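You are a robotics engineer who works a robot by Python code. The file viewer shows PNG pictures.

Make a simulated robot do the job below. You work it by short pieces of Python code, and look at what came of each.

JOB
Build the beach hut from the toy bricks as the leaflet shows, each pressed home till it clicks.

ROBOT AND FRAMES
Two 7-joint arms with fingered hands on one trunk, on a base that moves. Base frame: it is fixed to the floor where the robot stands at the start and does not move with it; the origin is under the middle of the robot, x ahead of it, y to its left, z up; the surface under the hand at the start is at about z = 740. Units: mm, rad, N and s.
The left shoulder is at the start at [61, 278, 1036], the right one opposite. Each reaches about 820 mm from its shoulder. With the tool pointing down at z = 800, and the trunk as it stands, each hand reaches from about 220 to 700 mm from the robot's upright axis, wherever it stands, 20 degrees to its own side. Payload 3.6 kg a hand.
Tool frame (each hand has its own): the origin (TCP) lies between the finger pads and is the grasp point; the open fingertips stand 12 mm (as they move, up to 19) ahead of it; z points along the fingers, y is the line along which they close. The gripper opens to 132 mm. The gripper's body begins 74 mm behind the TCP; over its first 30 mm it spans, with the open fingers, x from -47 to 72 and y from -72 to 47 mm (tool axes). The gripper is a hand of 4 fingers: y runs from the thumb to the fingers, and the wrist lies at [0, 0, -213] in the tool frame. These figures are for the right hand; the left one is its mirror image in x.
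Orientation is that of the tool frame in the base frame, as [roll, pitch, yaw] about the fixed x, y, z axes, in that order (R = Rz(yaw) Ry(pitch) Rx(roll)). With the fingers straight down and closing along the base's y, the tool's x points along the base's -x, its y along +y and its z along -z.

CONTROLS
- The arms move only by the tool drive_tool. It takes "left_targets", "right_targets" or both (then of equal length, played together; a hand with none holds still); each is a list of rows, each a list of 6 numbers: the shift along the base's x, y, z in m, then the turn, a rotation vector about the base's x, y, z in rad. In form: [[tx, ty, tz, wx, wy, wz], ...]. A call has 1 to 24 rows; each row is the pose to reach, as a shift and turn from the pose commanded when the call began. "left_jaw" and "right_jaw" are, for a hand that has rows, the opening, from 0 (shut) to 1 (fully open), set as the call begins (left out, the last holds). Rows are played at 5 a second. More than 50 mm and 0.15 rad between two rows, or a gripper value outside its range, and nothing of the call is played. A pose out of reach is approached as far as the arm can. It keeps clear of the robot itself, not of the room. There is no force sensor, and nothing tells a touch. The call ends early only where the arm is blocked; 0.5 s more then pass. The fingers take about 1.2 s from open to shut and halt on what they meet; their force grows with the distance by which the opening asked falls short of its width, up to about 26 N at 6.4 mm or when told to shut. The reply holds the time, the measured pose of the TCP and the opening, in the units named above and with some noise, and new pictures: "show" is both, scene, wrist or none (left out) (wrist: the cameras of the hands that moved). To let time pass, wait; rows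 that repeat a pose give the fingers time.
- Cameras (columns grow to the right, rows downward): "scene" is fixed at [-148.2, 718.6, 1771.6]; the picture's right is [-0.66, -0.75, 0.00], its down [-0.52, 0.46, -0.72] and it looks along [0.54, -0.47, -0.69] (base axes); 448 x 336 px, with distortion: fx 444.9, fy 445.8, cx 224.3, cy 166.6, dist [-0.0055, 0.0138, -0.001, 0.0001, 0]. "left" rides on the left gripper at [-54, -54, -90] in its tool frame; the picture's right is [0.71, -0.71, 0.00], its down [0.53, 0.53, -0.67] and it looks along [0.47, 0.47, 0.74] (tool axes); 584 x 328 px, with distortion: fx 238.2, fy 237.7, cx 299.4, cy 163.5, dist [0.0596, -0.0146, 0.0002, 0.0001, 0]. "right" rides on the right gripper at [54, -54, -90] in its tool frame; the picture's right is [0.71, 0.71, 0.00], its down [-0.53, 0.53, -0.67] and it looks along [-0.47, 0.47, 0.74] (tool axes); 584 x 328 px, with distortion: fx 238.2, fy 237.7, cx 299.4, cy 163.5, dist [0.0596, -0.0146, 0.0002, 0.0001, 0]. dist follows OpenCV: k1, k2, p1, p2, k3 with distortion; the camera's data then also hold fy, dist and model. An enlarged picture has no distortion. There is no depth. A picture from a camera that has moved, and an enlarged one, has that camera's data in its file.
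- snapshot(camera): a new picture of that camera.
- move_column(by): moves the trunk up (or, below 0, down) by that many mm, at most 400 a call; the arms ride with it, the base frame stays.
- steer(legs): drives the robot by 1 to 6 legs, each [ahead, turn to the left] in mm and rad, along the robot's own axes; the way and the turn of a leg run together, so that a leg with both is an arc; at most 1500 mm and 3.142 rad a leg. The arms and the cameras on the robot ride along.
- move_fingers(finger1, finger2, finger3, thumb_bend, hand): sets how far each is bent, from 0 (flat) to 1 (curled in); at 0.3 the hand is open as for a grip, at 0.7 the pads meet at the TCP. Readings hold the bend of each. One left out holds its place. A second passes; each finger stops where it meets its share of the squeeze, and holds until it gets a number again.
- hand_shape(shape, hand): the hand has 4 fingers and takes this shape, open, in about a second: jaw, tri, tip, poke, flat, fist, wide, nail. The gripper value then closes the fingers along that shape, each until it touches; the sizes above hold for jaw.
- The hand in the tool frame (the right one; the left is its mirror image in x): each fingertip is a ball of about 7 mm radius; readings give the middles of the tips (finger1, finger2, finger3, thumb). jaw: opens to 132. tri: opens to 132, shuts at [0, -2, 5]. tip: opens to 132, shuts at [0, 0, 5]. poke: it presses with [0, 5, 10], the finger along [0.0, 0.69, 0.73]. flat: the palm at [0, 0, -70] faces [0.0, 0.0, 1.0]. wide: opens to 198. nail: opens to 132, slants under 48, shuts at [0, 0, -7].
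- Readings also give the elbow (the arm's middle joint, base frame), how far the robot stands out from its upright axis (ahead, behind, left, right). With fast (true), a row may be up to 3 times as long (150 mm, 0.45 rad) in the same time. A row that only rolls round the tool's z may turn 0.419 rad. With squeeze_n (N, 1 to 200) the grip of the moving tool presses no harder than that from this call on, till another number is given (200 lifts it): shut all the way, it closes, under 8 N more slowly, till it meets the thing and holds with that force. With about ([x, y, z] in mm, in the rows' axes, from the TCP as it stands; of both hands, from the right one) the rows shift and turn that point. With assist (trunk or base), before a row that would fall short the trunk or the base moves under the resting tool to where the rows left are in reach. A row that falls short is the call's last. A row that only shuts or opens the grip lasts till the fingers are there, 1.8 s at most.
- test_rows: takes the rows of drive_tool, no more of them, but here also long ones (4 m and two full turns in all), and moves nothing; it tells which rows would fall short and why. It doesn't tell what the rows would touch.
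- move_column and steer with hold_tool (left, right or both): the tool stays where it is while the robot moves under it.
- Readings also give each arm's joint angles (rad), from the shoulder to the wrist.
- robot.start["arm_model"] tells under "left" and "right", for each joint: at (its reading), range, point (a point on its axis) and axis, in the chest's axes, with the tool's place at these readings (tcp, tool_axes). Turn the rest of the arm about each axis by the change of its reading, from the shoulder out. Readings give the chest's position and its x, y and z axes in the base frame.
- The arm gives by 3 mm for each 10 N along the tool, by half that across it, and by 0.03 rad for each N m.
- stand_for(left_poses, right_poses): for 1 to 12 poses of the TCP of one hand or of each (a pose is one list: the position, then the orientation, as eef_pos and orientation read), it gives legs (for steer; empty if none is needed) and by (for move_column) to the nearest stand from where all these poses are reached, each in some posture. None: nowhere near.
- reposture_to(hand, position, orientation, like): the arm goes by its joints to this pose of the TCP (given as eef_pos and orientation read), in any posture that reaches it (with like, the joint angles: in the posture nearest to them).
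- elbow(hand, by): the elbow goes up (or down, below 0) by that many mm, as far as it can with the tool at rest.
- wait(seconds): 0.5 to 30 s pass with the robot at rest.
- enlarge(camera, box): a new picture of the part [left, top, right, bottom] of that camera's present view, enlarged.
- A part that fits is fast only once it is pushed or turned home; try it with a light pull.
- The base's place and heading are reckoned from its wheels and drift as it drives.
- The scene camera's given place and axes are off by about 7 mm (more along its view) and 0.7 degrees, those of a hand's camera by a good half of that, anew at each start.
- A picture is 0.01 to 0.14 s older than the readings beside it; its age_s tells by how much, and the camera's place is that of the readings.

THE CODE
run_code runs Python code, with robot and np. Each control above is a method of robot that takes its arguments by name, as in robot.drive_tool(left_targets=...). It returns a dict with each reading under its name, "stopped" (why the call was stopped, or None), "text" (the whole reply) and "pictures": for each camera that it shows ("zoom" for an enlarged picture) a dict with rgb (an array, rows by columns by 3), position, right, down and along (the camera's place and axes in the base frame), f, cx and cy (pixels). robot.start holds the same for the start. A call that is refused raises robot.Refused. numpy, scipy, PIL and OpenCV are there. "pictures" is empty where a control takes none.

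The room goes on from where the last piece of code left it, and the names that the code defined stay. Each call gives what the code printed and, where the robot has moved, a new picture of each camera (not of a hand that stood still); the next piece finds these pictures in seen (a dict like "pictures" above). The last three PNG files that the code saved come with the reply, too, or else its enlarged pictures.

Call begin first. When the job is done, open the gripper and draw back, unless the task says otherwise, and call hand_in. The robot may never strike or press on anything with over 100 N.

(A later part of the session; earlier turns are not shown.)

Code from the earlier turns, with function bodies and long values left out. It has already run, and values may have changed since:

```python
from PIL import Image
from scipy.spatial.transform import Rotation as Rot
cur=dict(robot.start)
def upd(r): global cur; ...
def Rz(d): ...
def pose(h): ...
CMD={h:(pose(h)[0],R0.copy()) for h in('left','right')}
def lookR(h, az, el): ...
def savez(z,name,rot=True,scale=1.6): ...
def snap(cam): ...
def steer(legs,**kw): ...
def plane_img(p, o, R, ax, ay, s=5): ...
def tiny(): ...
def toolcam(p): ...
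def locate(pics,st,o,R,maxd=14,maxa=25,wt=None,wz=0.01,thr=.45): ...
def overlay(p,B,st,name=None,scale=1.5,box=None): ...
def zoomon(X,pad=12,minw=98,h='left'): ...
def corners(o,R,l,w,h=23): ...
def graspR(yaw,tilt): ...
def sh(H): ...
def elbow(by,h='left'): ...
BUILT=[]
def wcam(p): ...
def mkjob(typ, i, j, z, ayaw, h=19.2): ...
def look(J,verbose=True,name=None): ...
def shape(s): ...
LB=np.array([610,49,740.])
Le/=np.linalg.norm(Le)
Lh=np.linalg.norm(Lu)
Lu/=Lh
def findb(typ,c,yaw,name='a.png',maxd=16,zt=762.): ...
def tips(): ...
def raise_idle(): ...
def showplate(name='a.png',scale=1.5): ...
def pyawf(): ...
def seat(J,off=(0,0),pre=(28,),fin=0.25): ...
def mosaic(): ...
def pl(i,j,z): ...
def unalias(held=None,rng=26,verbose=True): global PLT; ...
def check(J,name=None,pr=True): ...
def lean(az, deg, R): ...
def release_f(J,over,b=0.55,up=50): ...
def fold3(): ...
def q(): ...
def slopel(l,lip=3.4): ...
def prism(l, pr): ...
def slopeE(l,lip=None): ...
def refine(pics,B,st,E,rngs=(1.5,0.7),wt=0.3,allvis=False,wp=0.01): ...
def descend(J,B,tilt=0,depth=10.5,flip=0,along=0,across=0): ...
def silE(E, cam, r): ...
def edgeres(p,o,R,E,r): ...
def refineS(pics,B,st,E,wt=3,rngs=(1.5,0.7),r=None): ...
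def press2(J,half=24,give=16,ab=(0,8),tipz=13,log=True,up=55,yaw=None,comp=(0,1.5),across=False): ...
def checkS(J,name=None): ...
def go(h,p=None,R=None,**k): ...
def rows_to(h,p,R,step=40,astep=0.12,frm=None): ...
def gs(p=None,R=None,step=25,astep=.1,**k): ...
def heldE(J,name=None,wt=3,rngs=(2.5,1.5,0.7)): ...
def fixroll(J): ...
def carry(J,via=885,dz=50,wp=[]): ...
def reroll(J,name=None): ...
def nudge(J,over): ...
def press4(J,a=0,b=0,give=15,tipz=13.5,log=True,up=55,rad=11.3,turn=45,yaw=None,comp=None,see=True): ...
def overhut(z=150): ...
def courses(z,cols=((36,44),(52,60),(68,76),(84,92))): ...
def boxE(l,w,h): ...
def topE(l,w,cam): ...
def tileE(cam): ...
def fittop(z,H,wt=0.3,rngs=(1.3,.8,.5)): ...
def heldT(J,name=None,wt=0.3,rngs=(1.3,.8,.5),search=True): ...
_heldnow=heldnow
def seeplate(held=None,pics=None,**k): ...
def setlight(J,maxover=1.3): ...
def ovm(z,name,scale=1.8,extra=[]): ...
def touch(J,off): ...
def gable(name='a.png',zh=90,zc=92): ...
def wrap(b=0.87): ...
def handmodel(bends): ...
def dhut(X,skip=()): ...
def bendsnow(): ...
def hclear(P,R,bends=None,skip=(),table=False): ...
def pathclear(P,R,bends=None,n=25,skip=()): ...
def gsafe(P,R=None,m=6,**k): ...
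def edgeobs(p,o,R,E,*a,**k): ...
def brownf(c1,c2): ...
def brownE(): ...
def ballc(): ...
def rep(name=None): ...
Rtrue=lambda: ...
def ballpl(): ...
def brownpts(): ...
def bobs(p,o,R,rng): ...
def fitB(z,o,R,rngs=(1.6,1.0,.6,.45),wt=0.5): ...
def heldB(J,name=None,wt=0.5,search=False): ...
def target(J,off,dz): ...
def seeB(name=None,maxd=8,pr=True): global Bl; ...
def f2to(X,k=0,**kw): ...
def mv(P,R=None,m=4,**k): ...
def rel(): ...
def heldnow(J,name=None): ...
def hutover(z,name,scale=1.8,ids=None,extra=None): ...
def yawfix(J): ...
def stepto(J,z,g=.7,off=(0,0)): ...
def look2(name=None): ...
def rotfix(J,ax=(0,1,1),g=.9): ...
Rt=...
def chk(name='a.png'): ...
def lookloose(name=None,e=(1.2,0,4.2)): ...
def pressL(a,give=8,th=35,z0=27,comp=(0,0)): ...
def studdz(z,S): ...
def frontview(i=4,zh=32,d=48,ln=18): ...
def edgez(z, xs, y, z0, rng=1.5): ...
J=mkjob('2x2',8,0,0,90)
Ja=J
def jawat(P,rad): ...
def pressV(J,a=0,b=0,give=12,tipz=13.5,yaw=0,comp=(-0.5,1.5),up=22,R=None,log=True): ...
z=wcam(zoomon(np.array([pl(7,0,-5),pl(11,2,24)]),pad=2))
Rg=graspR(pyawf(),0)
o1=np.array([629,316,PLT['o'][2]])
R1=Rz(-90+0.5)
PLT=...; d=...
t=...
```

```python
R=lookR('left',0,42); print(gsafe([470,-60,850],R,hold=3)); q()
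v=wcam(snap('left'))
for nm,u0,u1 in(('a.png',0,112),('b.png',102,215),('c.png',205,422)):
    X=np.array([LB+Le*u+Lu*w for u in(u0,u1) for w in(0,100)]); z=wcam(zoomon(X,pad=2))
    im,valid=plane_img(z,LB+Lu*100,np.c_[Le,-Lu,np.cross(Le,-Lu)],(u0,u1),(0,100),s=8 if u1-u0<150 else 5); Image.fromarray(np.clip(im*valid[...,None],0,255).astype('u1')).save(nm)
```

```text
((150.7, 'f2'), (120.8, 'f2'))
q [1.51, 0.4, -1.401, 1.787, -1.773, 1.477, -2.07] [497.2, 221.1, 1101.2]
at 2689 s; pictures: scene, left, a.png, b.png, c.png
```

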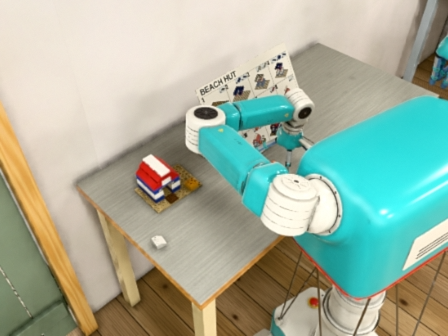

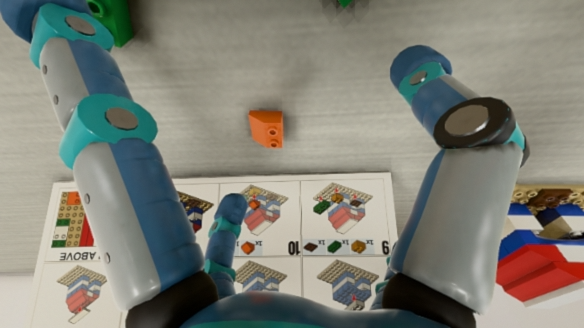

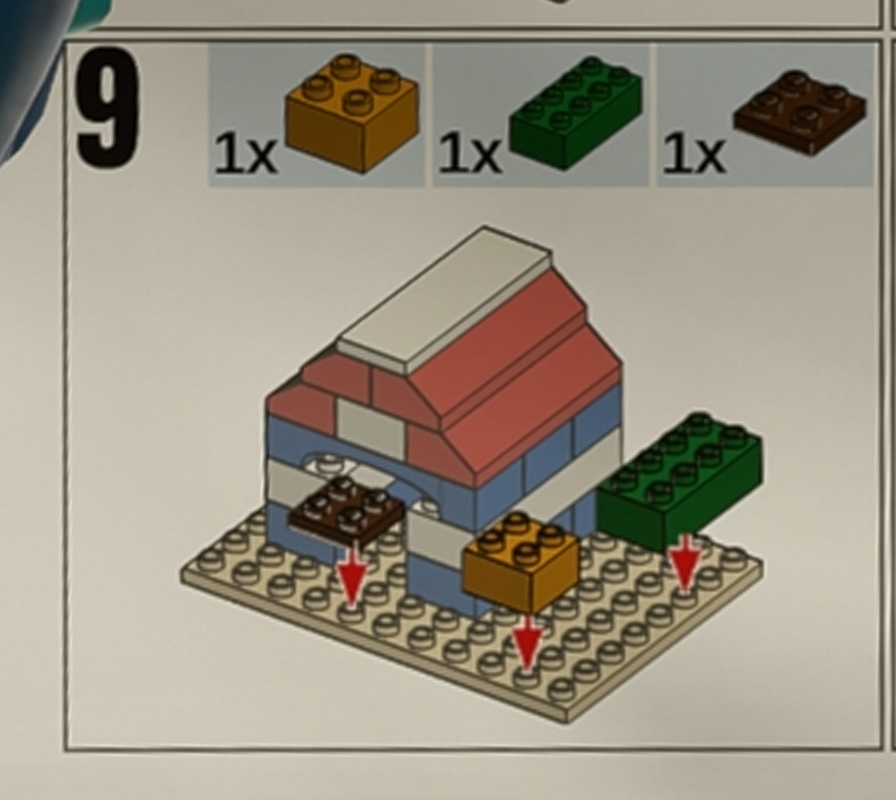

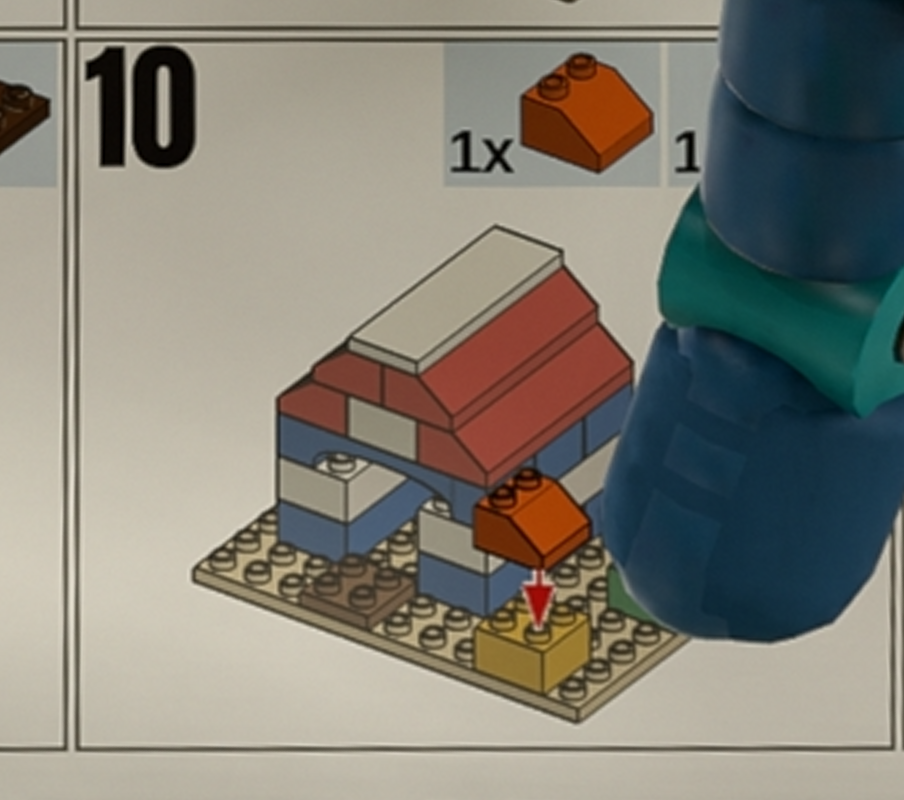

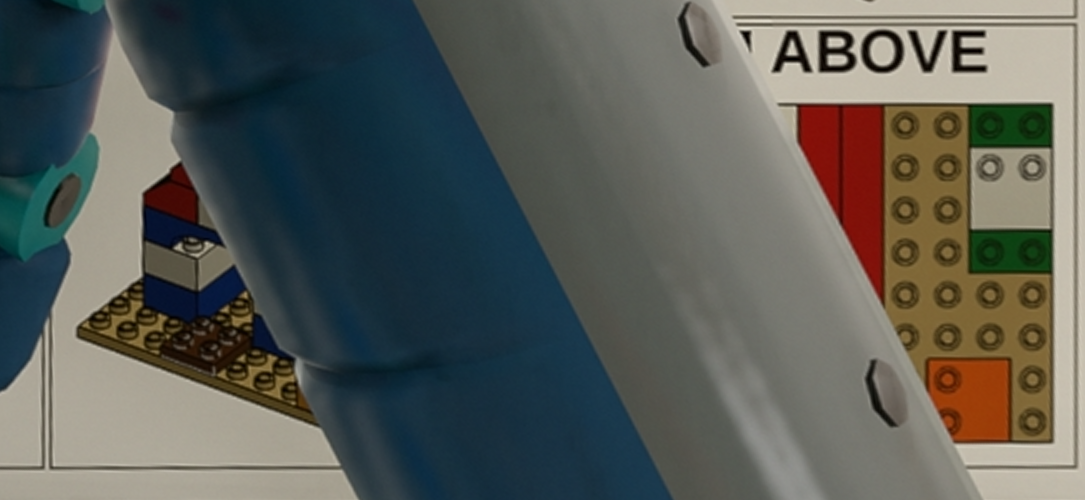

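```python
gsafe([440,-170,830],graspR(-105,0)); go('left',jaw=0.75,hold=1,verbose=False); fold3()
for i in range(2): upd(robot.move_fingers(hand='left',finger2=0.43,thumb_bend=0.43,finger1=0))
tips(); gsafe([425,-188,805],hold=3); q()
Bg=findb('2x4',(425,-188),-15,maxd=14)
```

```text
w 96.9 [0.0, 0.43, 1.0, 0.44] [[-97.8, 0.2, -10.8], [0.9, 51.4, 5.3], [-16.8, -0.6, -38.7], [-0.8, -50.7, 4.9]]
q [1.506, -0.059, -1.396, 1.229, -1.745, 1.435, -1.665] [444.0, 97.2, 1064.3]
2x4 [ 420.56 -191.12  760.03] yaw -19.0 n 8 0.02
at 2699 s; pictures: scene, left, a.png
```

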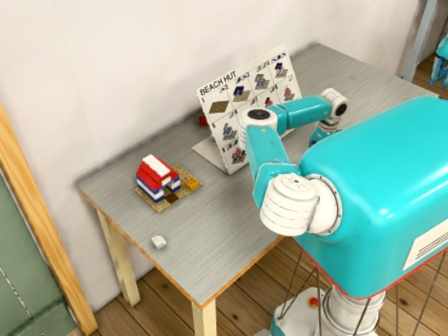

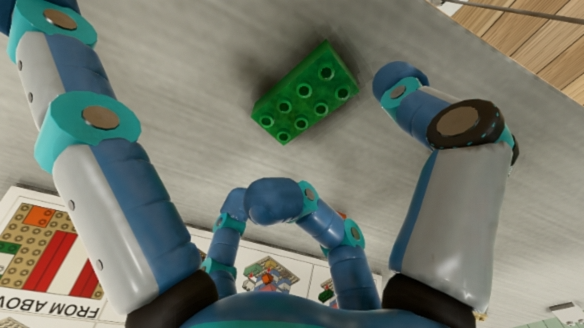

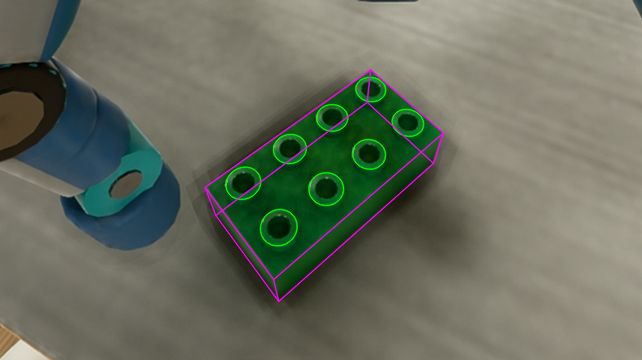

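```python
J=mkjob('2x4',9,4,0,90); Jg=J
descend(J,Bg,flip=-90); upd(robot.drive_tool(left_targets=[[0]*6],squeeze_n=22))
for b in (0.47,0.495,0.53):
    upd(robot.move_fingers(hand='left',finger2=b,thumb_bend=b)); tips()
sh(heldnow(J))
go('left',CMD['left'][0]+[0,0,6],step=5,hold=2,verbose=False); tips(); sh(heldnow(J,'a.png'))
P,Rt=pose('left'); print(np.degrees(Rot.from_matrix(Rt@J.H['R']).as_rotvec()))
t,Rg=target(J,(0,0),3); print(t,np.degrees(np.arctan2(-Rg[1,0],-Rg[0,0])))
for b1 in (0,.2,.35,.45): print(b1,hclear(t,Rg,[b1,.5,1,.5]),hclear(t+[0,0,25],Rg,[b1,.5,1,.5]))
```

```text
!! None ["left hand out of reach, approached as far as the arm can: row 3 (row 3: the arm would meet the robot's body; short by 10.0 mm and 0.0 rad)"]
Traceback (most recent call last):
  File "code233", line 2, in <module>
    descend(J,Bg,flip=-90); upd(robot.drive_tool(left_targets=[[0]*6],squeeze_n=22))
    ~~~~~~~^^^^^^^^^^^^^^^
  File "code104", line 4, in descend
    goc('left',Pg+[0,0,22],Rg,tol=1.5,n=1); go('left',CMD['left'][0]+[0,0,-22],step=10,hold=2,verbose=False)
                                            ~~^^^^^^^^^^^^^^^^^^^^^^^^^^^^^^^^^^^^^^^^^^^^^^^^^^^^^^^^^^^^^^
  File "code112", line 9, in go
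    if not _go(h,p,R,**k): raise Short()
                           ^^^^^^^^^^^^^
Short
at 2702 s; pictures: scene, left
```

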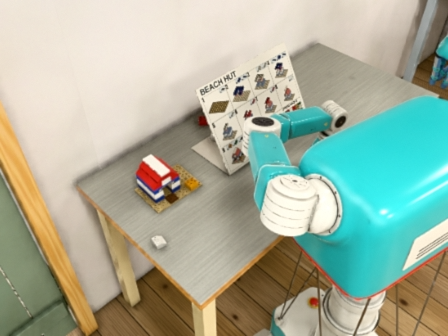

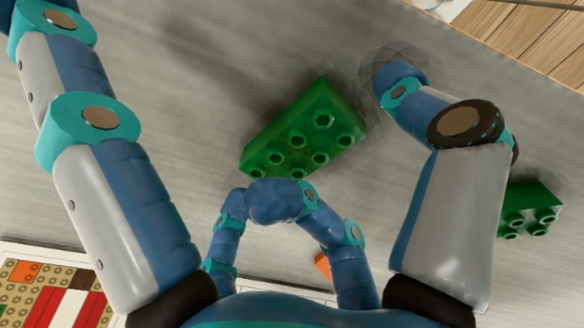

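```python
CMD['left']=pose('left'); go('left',CMD['left'][0]+[0,0,25],verbose=False,hold=1); q(); elbow(50); CMD['left']=(CMD['left'][0],graspR(-109,0)); 
Bg=findb('2x4',Bg['o'][:2],-19,maxd=6,name=None)
t=robot.test_rows(left_targets=rows_to('left',[420,-191,752],graspR(-109,0),step=10))['text']; print(t[:250].split('\n')[0]); tiny()
```

```text
q [1.489, -0.075, -1.429, 1.22, -1.756, 1.405, -1.721] [439.3, 97.3, 1055.4]
elbow [440.5, 90.1, 1068.1] [1.548, -0.068, -1.496, 1.22, -1.677, 1.344, -1.712] [0.1 1.1 0. ]
2x4 [ 420.49 -191.72  761.37] yaw -19.1 n 8 0.03
left hand would fall short: row 3, 4 (row 3: the arm would meet the robot's body; short by 10.0 mm and 0.0 rad; the last pose is in reach with the trunk moved by -50.0 mm; with assist the robot looks for a place from which the rows are in reach)
at 2703 s; pictures: scene, left, a.png
```

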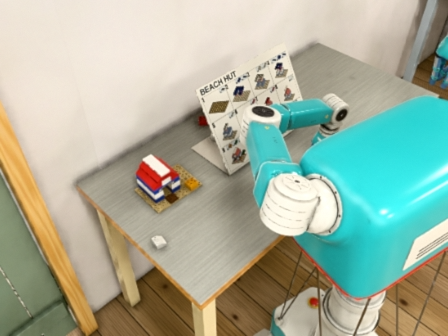

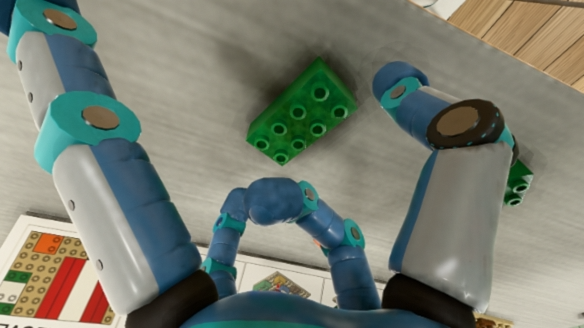

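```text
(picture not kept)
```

```python
print(pose('right')[0],cur['right_elbow']); assert pose('right')[0][2]>880
r_=upd(robot.move_column(by=-50,hold_tool='left')); print(r_['stopped'])
for h in CMD: CMD[h]=pose(h)
print(CMD['left'][0],pose('right')[0]); q()
Bg=findb('2x4',Bg['o'][:2],-19,maxd=8,name=None)
descend(J,Bg,flip=-90); upd(robot.drive_tool(left_targets=[[0]*6],squeeze_n=22))
for b in (0.47,0.495,0.53):
    upd(robot.move_fingers(hand='left',finger2=b,thumb_bend=b)); tips()
sh(heldnow(J))
go('left',CMD['left'][0]+[0,0,6],step=5,hold=2,verbose=False); tips(); sh(heldnow(J,'a.png'))
P,Rt=pose('left'); print(np.degrees(Rot.from_matrix(Rt@J.H['R']).as_rotvec()))
t,Rg=target(J,(0,0),3); print(t,np.degrees(np.arctan2(-Rg[1,0],-Rg[0,0])))
for b1 in (0,.2,.35,.45): print(b1,hclear(t,Rg,[b1,.5,1,.5]),hclear(t+[0,0,25],Rg,[b1,.5,1,.5]))
```

```text
[ 254.4 -460.9 1069. ] [-29.5, -512.2, 1288.7]
None
[ 420.5 -189.6  789.7] [ 256.3 -460.3 1018.1]
q [1.649, -0.017, -1.424, 1.302, -1.623, 1.414, -1.67] [452.9, 95.3, 1052.6]
2x4 [ 420.56 -191.65  761.29] yaw -19.0 n 8 0.02
o [ 0.32  1.32 -5.79] rot [ -0.67   0.14 -90.35] rms 0.014 n 5
w 94.2 [0.0, 0.47, 1.0, 0.47] [[-97.8, 0.2, -10.8], [0.6, 45.4, 5.4], [-16.8, -0.6, -38.7], [0.3, -44.5, 5.0]]
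w 92.9 [0.0, 0.49, 1.0, 0.49] [[-97.8, 0.2, -10.8], [0.4, 42.0, 4.8], [-16.8, -0.6, -38.7], [0.2, -41.5, 4.7]]
w 90.5 [0.0, 0.52, 1.0, 0.52] [[-97.8, 0.2, -10.8], [-0.3, 37.5, 6.6], [-16.8, -0.6, -38.7], [0.1, -34.5, 4.9]]
o [ 0.46  1.03 -5.9 ] rot [ -0.51   0.75 -90.35] rms 0.028 n 5
w 90.5 [0.0, 0.52, 1.0, 0.52] [[-97.8, 0.2, -10.8], [-0.3, 37.5, 6.6], [-16.8, -0.6, -38.7], [0.1, -34.5, 4.9]]
o [ 0.25  0.78 -6.2 ] rot [  0.01   0.85 -90.28] rms 0.015 n 5
[  0.52   0.86 -18.9 ]
[726.08 157.04 765.41] -88.85030894299608
0 ((6.7, 'th'), (23.9, 'cam')) ((21.2, 'f3'), (26.6, 'cam'))
0.2 ((6.7, 'th'), (23.9, 'cam')) ((21.2, 'f3'), (26.6, 'cam'))
0.35 ((6.7, 'th'), (23.9, 'cam')) ((21.2, 'f3'), (26.6, 'cam'))
0.45 ((6.7, 'th'), (23.9, 'cam')) ((21.2, 'f3'), (26.6, 'cam'))
at 2712 s; pictures: scene, right, left, a.png
```

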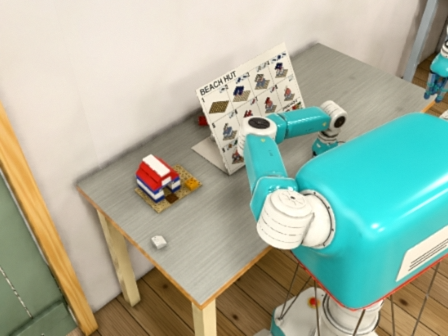

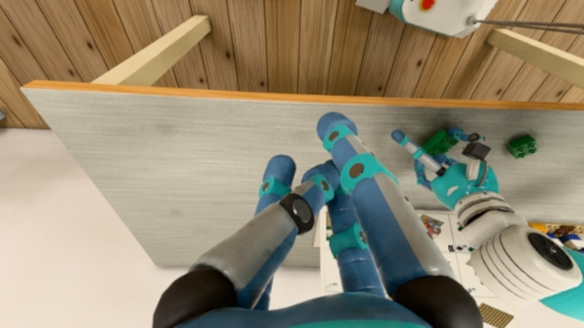

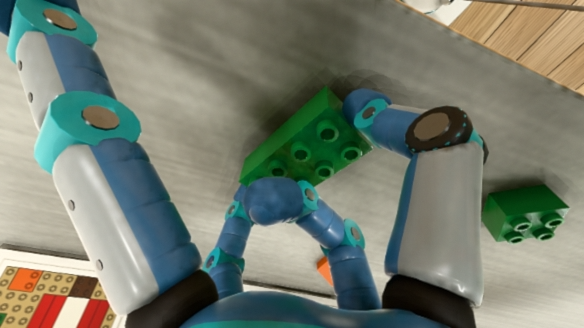

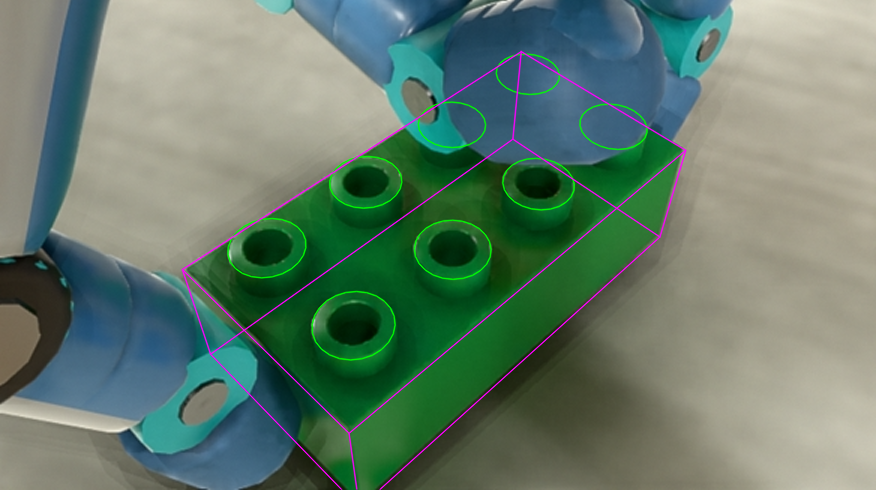

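```python
gs(CMD['left'][0]+[0,0,60],step=12); upd(robot.move_fingers(hand='left',finger1=0.33)); upd(robot.move_fingers(hand='left',finger1=0.33)); tips(); sh(heldnow(J))
bn=[.33,.5,1,.5]
mv([470,60,830],step=18); t,Rg=target(J,(0,0),50); mv([560,t[1]-6,t[2]+10],Rg,step=18); sh(heldnow(J))
mv(t+[-60,-6,5],Rg,step=14,hold=2); P,Rt=pose('left'); unalias(held=(P+Rt@J.H['o'],Rt@J.H['R'],J.l,J.w,J.top)); look(J); showplate('b.png')
t,Rg=target(J,(2,0),40); mv(t,Rg,step=10,hold=2); q(); look(J,name='a.png'); showplate('c.png')
```

```text
w 63.4 [0.32, 0.53, 1.0, 0.51] [[-69.1, 0.2, 4.8], [0.0, 34.7, 5.0], [-16.8, -0.6, -38.7], [-0.6, -38.1, 4.5]]
o [ 0.41 -1.63 -6.35] rot [ -1.32  -0.39 -90.39] rms 0.027 n 5
((164.9, 'f2'), (121.0, 'f2'))
((49.1, 'f2'), (79.3, 'f1'))
o [ 0.24 -1.63 -6.61] rot [ -0.9   -0.18 -90.33] rms 0.027 n 5
((37.0, 'th'), (23.5, 'f1'))
plate shift [-0.68  1.55] votes 10 next 10
e [  5.01 -61.31  53.67] er [-0.65 -0.56 -0.01] | hand [ 0.22 -1.64 -6.63] 5 0.03 | plate [627.08 315.7  744.86] 11 0.03 | give [ 0.28 -0.57 -1.18]
((26.9, 'th'), (24.9, 'f1'))
q [1.429, 0.731, -1.333, 1.033, -1.55, 1.433, -2.388] [499.3, 329.9, 1056.0]
e [ 1.68 -0.24 40.87] er [ 0.52 -0.24 -0.12] | hand [ 0.21 -1.58 -6.58] 5 0.02 | plate [626.61 314.68 744.58] 19 0.05 | give [-0.65 -1.21 -0.62]
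at 2730 s; pictures: scene, left, b.png, a.png, c.png
```

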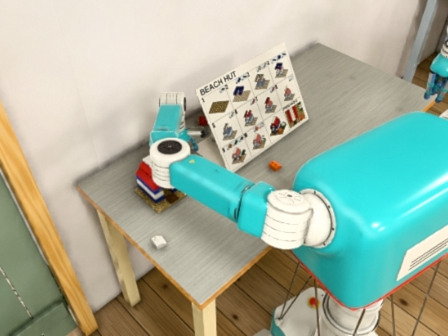

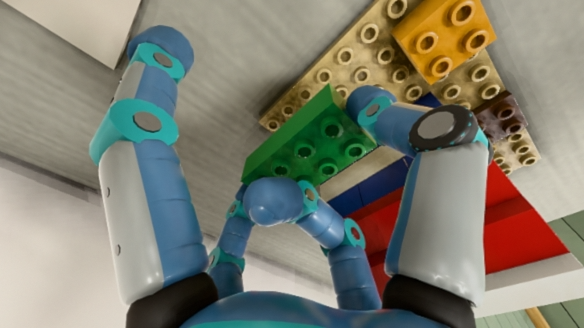

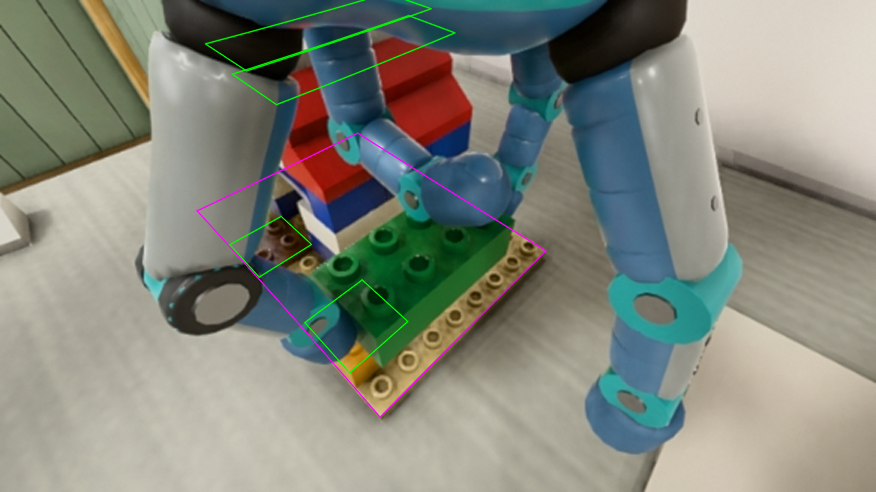

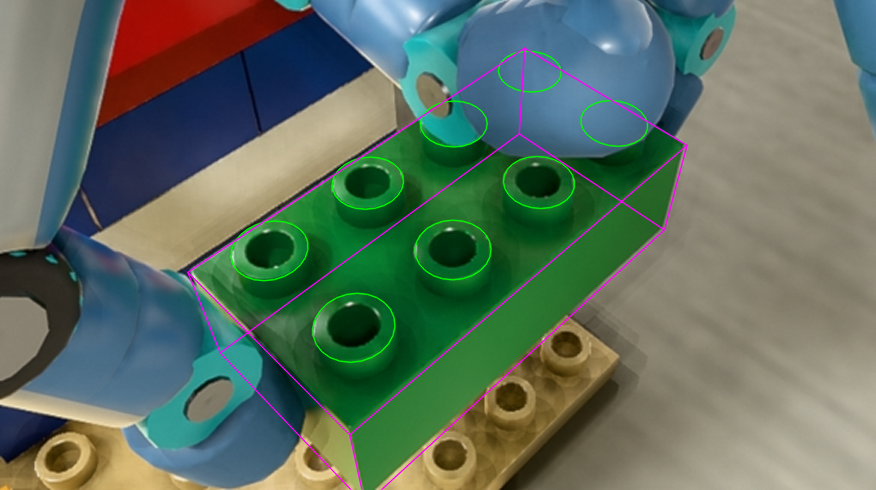

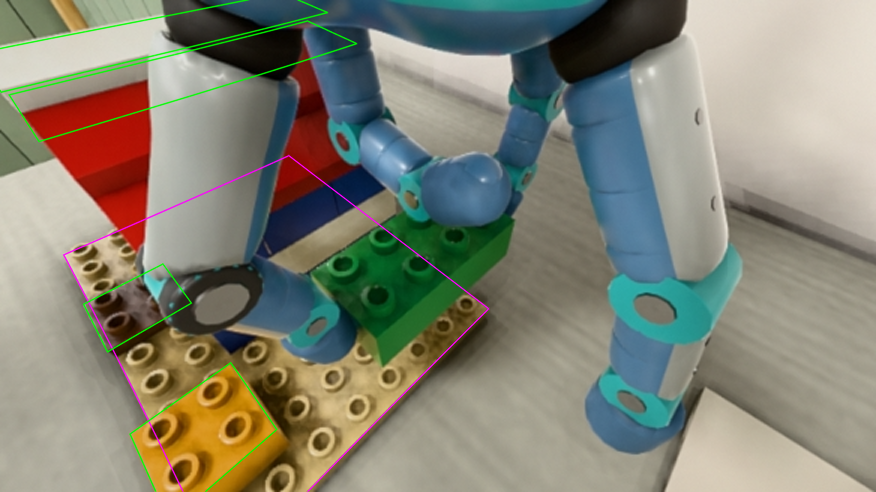

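```python
ok,over=seat(J,pre=(24,)); ok,over=nudge(J,over); print(ok,over,hclear(*pose('left'),[.33,.47,1,.47]),PLT['n'],PLT['o'])
if ok:
    release_f(J,over,b=0.475,up=30); tips(); print(check(J,'a.png'))
else: heldnow(J,'a.png')
```

```text
above [ 0.27 -0.07  6.21] [-0.15  0.16  0.34] hand [ 0.13 -1.65 -6.69]
seated e [-0.08 -0.33  3.62] er [-0.45  0.77  0.37] over 3.4 hand z -8.5
True 3.414422646209177 ((-0.8, 'th'), (22.8, 'cam')) 10 [629.07 313.42 743.58]
w 65.9 [0.33, 0.47, 1.0, 0.47] [[-66.4, -0.1, 5.8], [-0.1, 45.0, 4.8], [-16.8, -0.6, -38.7], [-0.1, -45.0, 5.3]]
plate shift [1.38 4.27] votes 14 next 11
placed e [-0.37  0.13  3.4 ] er [ 0.38 -0.31 -0.  ] n 8 h [3.28 3.11 3.7  3.53] plate [629.57 310.17 744.51] 14 0.09
(array([-0.37,  0.13,  3.4 ]), array([ 0.38, -0.31, -0.  ]))
at 2740 s; pictures: scene, left, a.png
```

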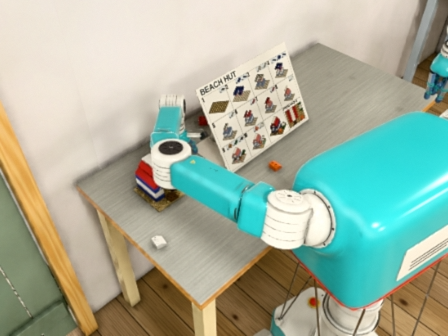

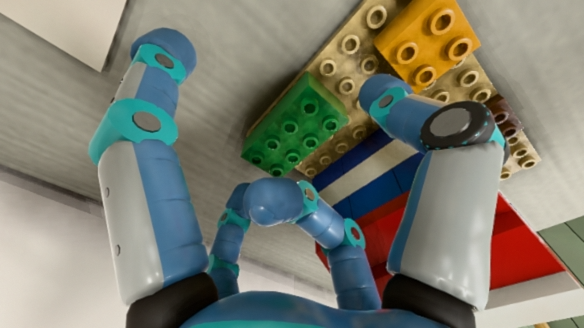

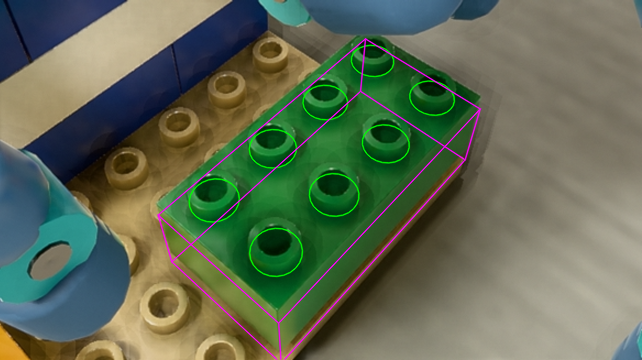

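```python
print(gsafe(pl(9.7,5,90),m=3)); print(gsafe(pl(8.5,0,150),m=3)); upd(robot.move_fingers(hand='left',finger3=0.5)); upd(robot.move_fingers(hand='left',finger3=0.4))
jawat(None,11.3); tips(); print(gsafe(pl(9,2,150),graspR(pyawf()+45,0),m=3)); print(gsafe(pl(10,6,110),m=3)); q()
pressV(J,give=15,yaw=45,up=30)
print(gsafe(pl(10.3,5.5,125),m=3)); go('left',jaw=0.7,hold=2,verbose=False); print(check(J,'a.png'))
```

```text
((16.8, 'th'), (25.8, 'cam'))
((33.7, 'th'), (38.4, 'f1'))
w 9.9 [0.68, 0.68, 0.68, 0.67] [[-10.1, -0.2, 3.8], [0.3, 11.1, 4.3], [9.5, -0.8, 4.2], [0.0, -11.2, 4.5]]
((56.9, 'f2'), (42.7, 'cam'))
((45.1, 'f2'), (53.5, 'palm'))
q [1.525, 0.75, -1.36, 1.009, -1.485, 1.494, -0.007] [498.1, 325.5, 1088.9]
clear at the bottom ((11.9, 'f2'), (54.9, 'palm'))
press (0, 0) [(4.9, -1.0), (4.7, 1.3), (4.7, 3.8), (3.7, 5.3), (3.5, 7.6), (3.3, 9.9), (4.0, 13.1), (1.9, 12.9), (2.2, 15.3)] drift [ 2.52 -1.74]
((21.6, 'f2'), (49.4, 'palm'))
placed e [ 0.01 -0.07 -0.07] er [-0.43 -0.13  0.07] n 8 h [ 0.2   0.13 -0.28 -0.35] plate [629.38 309.96 744.39] 26 0.10
(array([ 0.01, -0.07, -0.07]), array([-0.43, -0.13,  0.07]))
at 2779 s; pictures: scene, left, a.png
```

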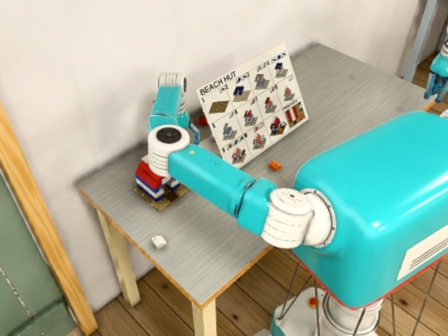

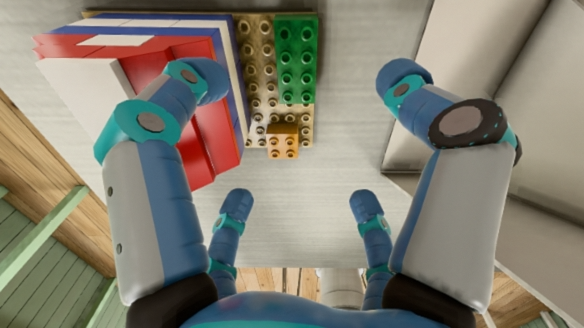

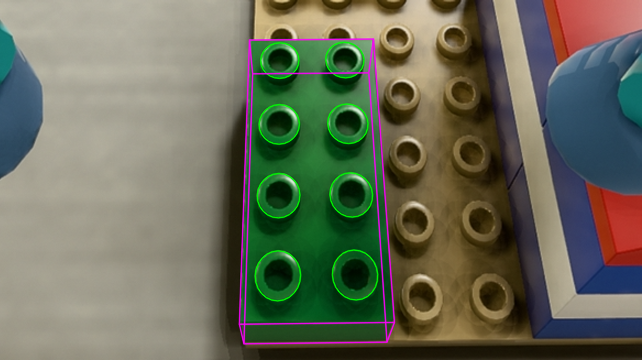

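```python
BUILT.append(Jg.rec)
gsafe(pl(9,-3,140),m=3); gsafe(pl(9,-5,120),graspR(pyawf()-45,0),m=3); go('left',jaw=0.6,hold=1,verbose=False)
frontview(i=10,zh=58,d=0,ln=12); q()
GS=[(x,y,23.7) for y in(72,88,104,120) for x in(152,168)]
def gview(name='a.png'):
    z=wcam(zoomon(np.array([pl(7,2,0),pl(11.5,2,0),pl(7,8,24),pl(11.5,8,24)]),pad=2)); savez(z,name,scale=2)
    print(studdz(z,GS),studdz(z,[(168,40,4.5),(168,56,4.5),(120,72,4.5),(120,104,4.5),(120,120,4.5),(136,104,4.5),(136,120,4.5)]))
gview()
```

```text
Traceback (most recent call last):
  File "code239", line 3, in <module>
    frontview(i=10,zh=58,d=0,ln=12); q()
    ~~~~~~~~~^^^^^^^^^^^^^^^^^^^^^^
  File "code223", line 10, in frontview
    gsafe(Pv+[-30,0,50],graspR(pyawf()-70,-8)); gsafe(Pv+[-20,0,30],R); gsafe(Pv,R,hold=3); seeplate(pics=mosaic()); print(PLT['o'],pyawf(),PLT['n'])
                                                                        ~~~~~^^^^^^^^^^^^^
  File "code169", line 41, in gsafe
    assert c[0][0]>m and c[1][0]>m,c
           ^^^^^^^^^^^^^^^^^^^^^^^
AssertionError: ((3.6, 'f3'), (49.8, 'f2'))
at 2794 s; pictures: scene, left
```

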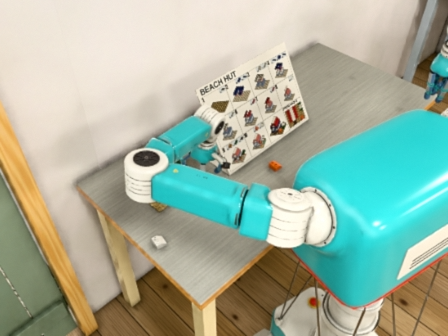

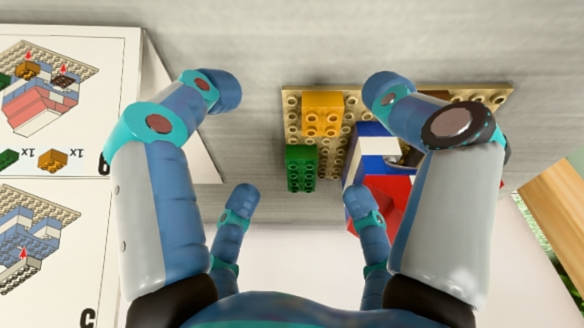

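```python
go('left',hold=2,verbose=False); seeplate(pics=mosaic()); print(PLT['o'],pyawf(),PLT['n']); q()
GS=[(x,y,23.7) for y in(72,88,104,120) for x in(152,168)]
def gview(name='a.png'):
    z=wcam(zoomon(np.array([pl(7,2,0),pl(11.5,2,0),pl(7,8,24),pl(11.5,8,24)]),pad=2)); savez(z,name,scale=2)
    print(studdz(z,GS),studdz(z,[(168,40,4.5),(168,56,4.5),(120,72,4.5),(120,104,4.5),(120,120,4.5),(136,104,4.5),(136,120,4.5)]))
gview()
```

```text
[629.59 309.13 744.66] 3.9965303464407027 48
q [1.422, 1.031, -1.377, 1.869, -1.787, 1.349, -2.529] [468.9, 412.9, 1094.2]
[ 0.05  0.01  0.01 -0.    0.01 -0.04  0.13  0.08] [ 0.02 -0.05  0.05  0.03  0.01  0.06  0.04]
at 2795 s; pictures: scene, a.png
```

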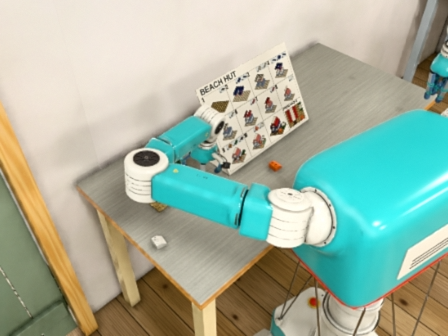

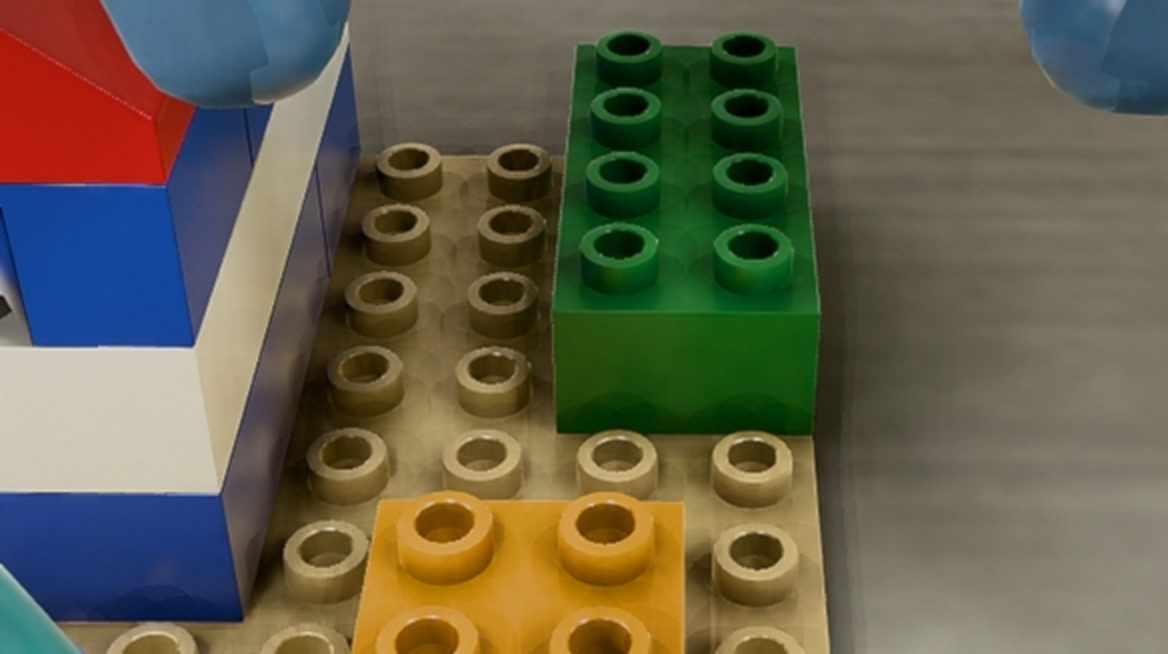

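```python
J=mkjob('s2',9,5,19.2,0); Jw=J; J.E=slopeE(32,6); BEV=0.6; print(J.rec)
for rl in (0,6,8,10):
    Rg=lean(pyawf()+90,rl,graspR(pyawf(),0)); ball=PLT['o']+PLT['R']@(J.ol+[0,4.5,3.4-11]); print(rl,[hclear(ball-Rg@[0,0,5],Rg,[0,b,0,b]) for b in(.6,.58,.56)])
gsafe(CMD['left'][0]+[-60,20,40],graspR(-90,0)); gsafe([520,300,870],graspR(0,0)); shape('tip'); go('left',jaw=0.4,hold=1,squeeze_n=200,verbose=False); raise_idle()
print(gsafe([535,378,850],graspR(90,0))); print(gsafe([535,378,800],hold=3)); q()
o=np.array([535,378,761.5]); z=wcam(zoomon(corners(o,np.eye(3),56,56,20),pad=4)); Bw=locate([z],J.st,o,Rz(0),14,25,wz=0.1); print(Bw)
F=refineS([z],Bw,J.st,J.E,wt=30,rngs=(2.5,1.5,.7)); print(F['o'],F['yaw'],F['rms'],F['by']); overlay(z,F,J.st,'a.png',scale=1.4,box=slopel(32,6));
```

```text
{'i': 9, 'j': 5, 'ni': 2, 'nj': 2, 'z': 19.2, 'h': 19.2, 'studs': [(9, 6), (10, 6)], 'typ': 's2'}
0 [((-5.5, 'f2'), (53.3, 'palm')), ((-6.5, 'f2'), (53.3, 'palm')), ((-7.4, 'f2'), (53.3, 'palm'))]
6 [((0.1, 'f2'), (35.7, 'palm')), ((-1.7, 'f2'), (35.7, 'palm')), ((-4.1, 'f2'), (35.7, 'palm'))]
8 [((1.8, 'f2'), (30.0, 'palm')), ((-0.6, 'f2'), (30.0, 'palm')), ((-2.9, 'f2'), (30.0, 'palm'))]
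10 [((2.1, 'th'), (24.6, 'palm')), ((0.5, 'f2'), (24.6, 'palm')), ((-1.0, 'f2'), (24.6, 'palm'))]
((56.2, 'f1'), (213.9, 'cam'))
((103.3, 'th'), (243.0, 'f3'))
q [1.239, 1.669, -1.494, 2.03, -1.532, 1.141, 0.77] [328.1, 544.2, 1134.5]
{'o': array([535.05, 376.94, 761.83]), 'R': array([[ 0.99,  0.12,  0.  ],
       [-0.12,  0.99, -0.  ],
       [-0.  ,  0.  ,  1.  ]]), 'rms': np.float64(0.0033555218883089544), 'n': 2, 'yaw': np.float64(-6.630129567150924)}
[535.22 377.16 762.58] -6.813789063673708 0.03276621649318183 {0: (8, 0.03), 1: (8, 0.02), 2: (6, -0.02), 3: (9, -0.0), 4: (14, -0.01), 5: (2, -0.25), 6: (14, 0.01)}
at 2815 s; pictures: scene, left, a.png
```

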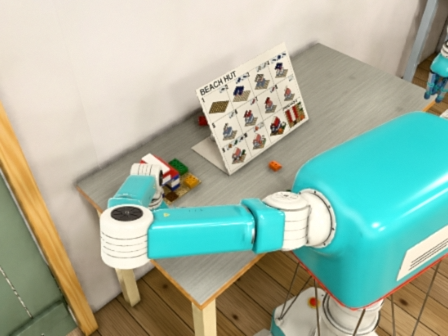

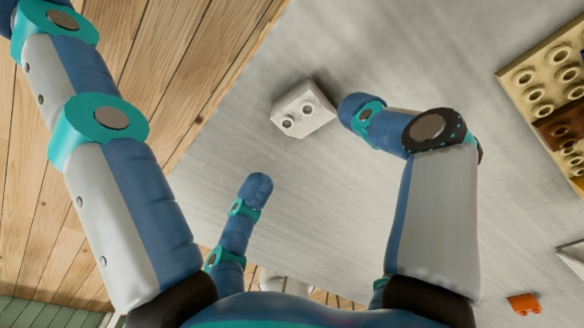

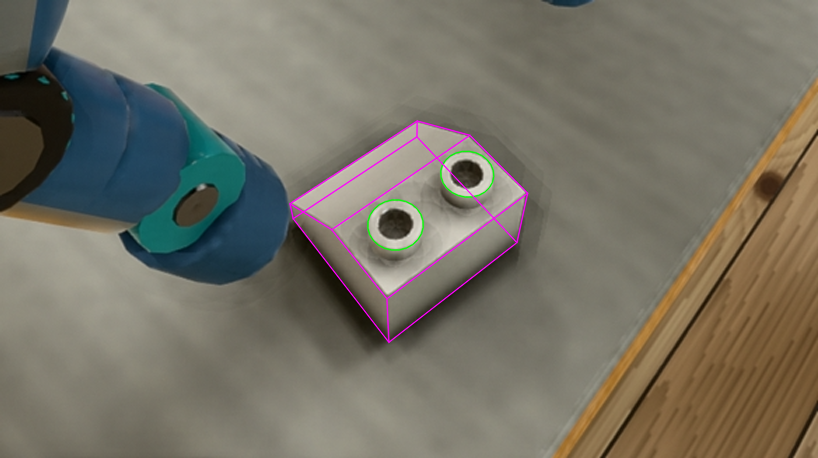

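```python
def heldnow(J,name=None):
    if getattr(J,'lean',False):
        J.H=dict(getattr(J,'Hprior',J.H)); return heldB(J,name,wt=1.5)
    if J.typ=='s2':
        P,Rt=pose('left'); z=toolcam(zoomon(corners(J.H['o'],J.H['R'],J.l,J.w,J.top)@Rt.T+P,pad=6))
        B=locate([z],J.st,J.H['o'],J.H['R'],6,8,wt=30,wz=0.1)
        if B is None: savez(z,'a.png'); raise Exception('slope studs not seen')
        F=refineS([z],B,J.st,J.E,wt=.5,rngs=(2,1.2,.7)); F=refineS([z],F,J.st,J.E,wt=.5,rngs=(.7,.5)); F['n']=F['ne']
        if name: overlay(z,F,J.st,name,scale=1.5,box=slopel(32,6))
        if F['ne']<22: raise Exception('slope outline not seen %d'%F['ne'])
        J.H=F; J.z=z; return F
    return _heldnow(J,name)
def pickS(J,B,Rg,depth=10.7,across=5):
    ball=B['o']+[0,0,-depth]+B['R'][:,1]*across; Pg=ball-Rg@[0,0,5.]; want=Rg.T@(B['o']-Pg)+[0,.5,0]
    gsafe(Pg+[0,0,28],Rg,hold=2,step=12); P,Rt=pose('left'); go('left',CMD['left'][0]+Pg+[0,0,5]-P,step=8,hold=2,verbose=False)
    P,Rt=pose('left'); J.H=dict(o=Rt.T@(B['o']-P),R=Rt.T@B['R'])
    for i in range(4):
        H=heldnow(J); P,Rt=pose('left'); d=H['o']-want; print('off',Rt@d,H['ne'])
        if np.abs(d).max()<0.8 or i==3: break
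        assert np.abs(d).max()<9
        go('left',CMD['left'][0]+Rt@d*.9,hold=2,verbose=False,step=4); J.H=dict(o=want+.1*d,R=Rt.T@B['R'])
    go('left',jaw=0.0,squeeze_n=18,verbose=False); raise_idle(); tips(); rep()
    go('left',CMD['left'][0]+[0,0,5],step=5,hold=2,verbose=False); tips(); rep('a.png')
Bw=dict(o=F['o'],R=Rz(F['yaw'])); yw=F['yaw']+90
go('left',jaw=0.38,hold=1,verbose=False); raise_idle()
pickS(J,Bw,lean(yw+90,10,graspR(yw,0))); q()
```

```text
off [-1.12 -1.07 -4.46] 62
off [ 0.8   0.88 -1.58] 62
off [-0.06  0.74 -1.24] 62
off [-0.98  0.22 -0.73] 63
w 86.2 [0.0, 0.63, 0.0, 0.61] [[-98.5, 0.2, -10.1], [-0.3, 19.0, 4.2], [97.9, -0.4, -11.3], [0.5, -19.6, 2.9]]
piece-ball [ 0.18 -5.56 12.25] rot [-1.58  2.79 -7.38] ob [536.02 375.95 763.43] 49 49 {0: (14, 0.02), 1: (8, 0.08), 2: (5, -0.18), 3: (9, -0.01), 4: (14, -0.0), 6: (3, 0.08)}
w 86.6 [0.0, 0.63, 0.0, 0.61] [[-98.5, 0.2, -10.1], [-0.3, 19.0, 4.2], [97.9, -0.4, -11.3], [0.5, -19.6, 2.9]]
piece-ball [ 0.48 -5.48 12.4 ] rot [-1.42  2.86 -7.18] ob [535.63 376.42 767.47] 50 50 {0: (14, 0.02), 1: (8, 0.09), 2: (5, -0.15), 3: (9, -0.0), 4: (14, 0.0), 6: (3, 0.3)}
q [1.197, 1.517, -1.513, 1.838, -1.452, 1.241, 0.572] [359.2, 528.6, 1101.4]
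at 2824 s; pictures: scene, left, a.png
```

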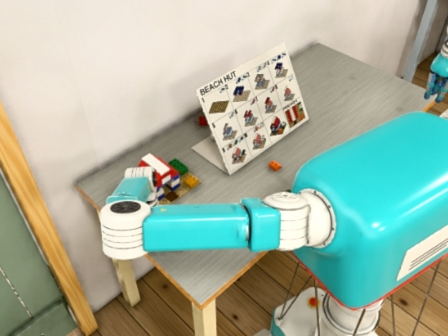

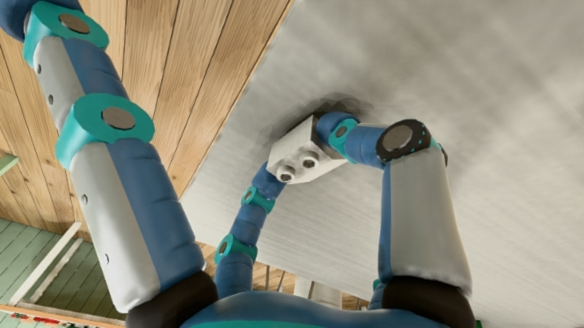

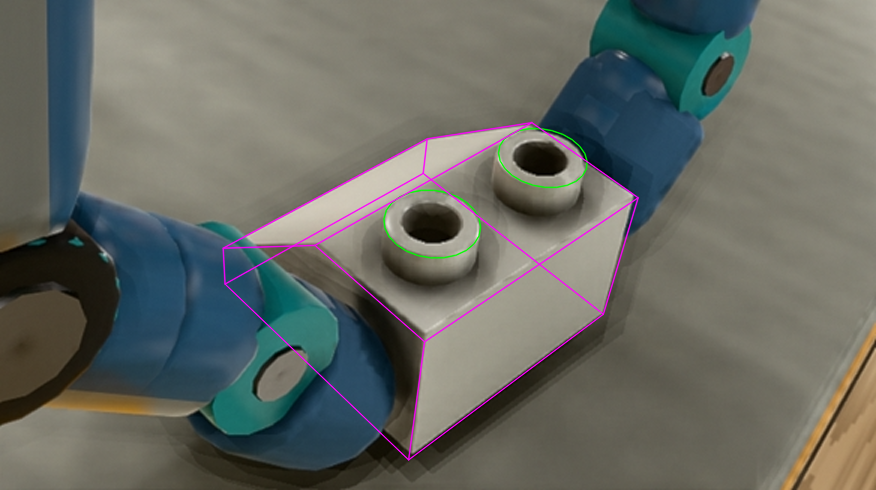

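```python
bn=[0,.63,0,.62]
mv(CMD['left'][0]+[0,0,60],step=12); t,Rg=target(J,(6,0),40)
mv([500,200,t[2]+5],Rg,step=16,astep=.07); rep()
t,Rg=target(J,(6,0),36); mv([570,t[1]-10,t[2]+5],Rg,step=16); mv(t,Rg,step=12,hold=2); q(); tips()
heldnow(J); P,Rt=pose('left'); unalias(held=(P+Rt@J.H['o'],Rt@J.H['R'],J.l,J.w,J.top)); look(J,name='a.png'); showplate('b.png')
t,Rg=target(J,(0,0),3.4); t=t+pose('left')[0]-CMD['left'][0]; print([hclear(t,Rg,[0,b,0,.6]) for b in(.63,.6,.58)])
```

```text
((95.2, 'palm'), (242.7, 'f3'))
((54.5, 'f1'), (133.3, 'cam'))
piece-ball [-5.71 -1.17 12.38] rot [  0.59   0.18 -86.29] ob [494.59 199.26 831.12] 50 50 {0: (14, 0.01), 1: (8, 0.08), 2: (4, -0.14), 3: (9, 0.01), 4: (14, -0.0), 6: (3, 0.41)}
((35.6, 'f1'), (50.8, 'cam'))
((19.9, 'f2'), (4.1, 'cam'))
q [1.499, 0.628, -1.405, 0.894, -1.592, 1.487, -0.77] [504.0, 294.4, 1070.6]
w 86.6 [0.0, 0.63, 0.0, 0.61] [[-98.5, 0.2, -10.1], [-0.3, 19.0, 4.2], [97.9, -0.4, -11.3], [0.5, -19.6, 2.9]]
e [ 7.28  0.11 37.13] er [ 0.18  0.12 -0.19] | hand [ 5.3   0.7  -7.67] 50 0.03 | plate [630.58 311.2  743.38] 9 0.08 | give [ 1.31  0.64 -1.92]
[((1.1, 'f2'), (36.8, 'palm')), ((-1.0, 'f2'), (36.8, 'palm')), ((-2.1, 'f2'), (36.8, 'palm'))]
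at 2841 s; pictures: scene, left, a.png, b.png
```

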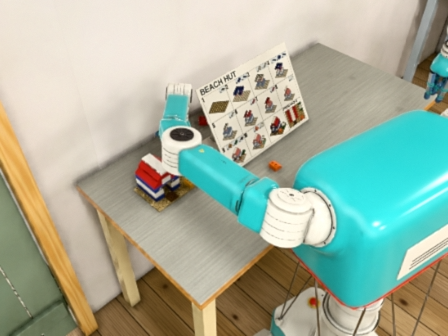

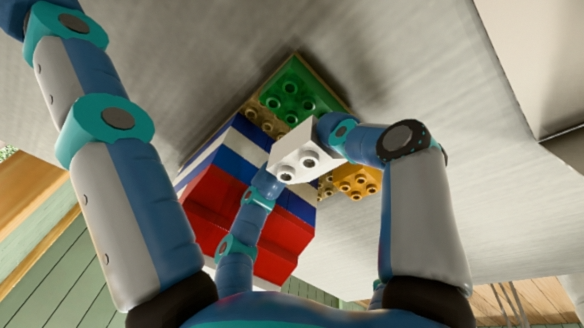

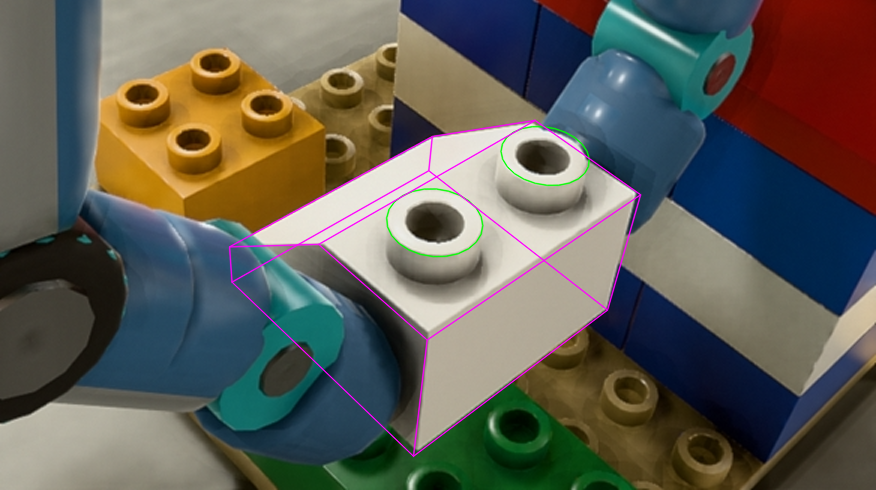

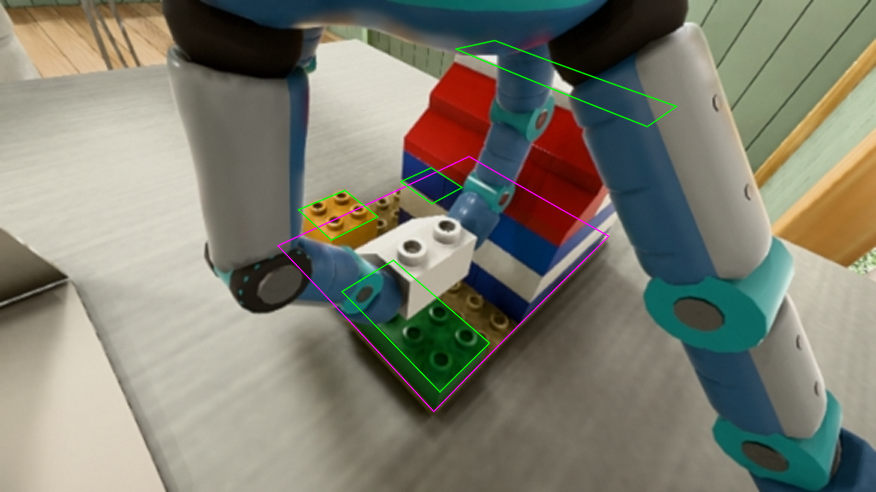

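```python
BOXES=[[200,30,400,143],[270,130,420,214],[200,130,420,254]]
ok,over=seat(J,off=(2,0),pre=(20,)); print(PLT['n'],PLT['rms'],PLT['o']); heldnow(J,'a.png'); print(ok,over)
```

```text
high [ 1.64  0.29 19.92] [0.11 0.17 0.35]
above [0.57 0.33 7.23] [ 0.13 -0.02 -0.35] hand [ 5.18  0.11 -8.18]
seated e [0.66 0.17 4.52] er [-2.03  0.03  0.01] over 3.3 hand z -8.7
10 0.07581183396166087 [630.25 312.15 744.34]
False 3.2911747322819487
at 2847 s; pictures: scene, left, a.png
```

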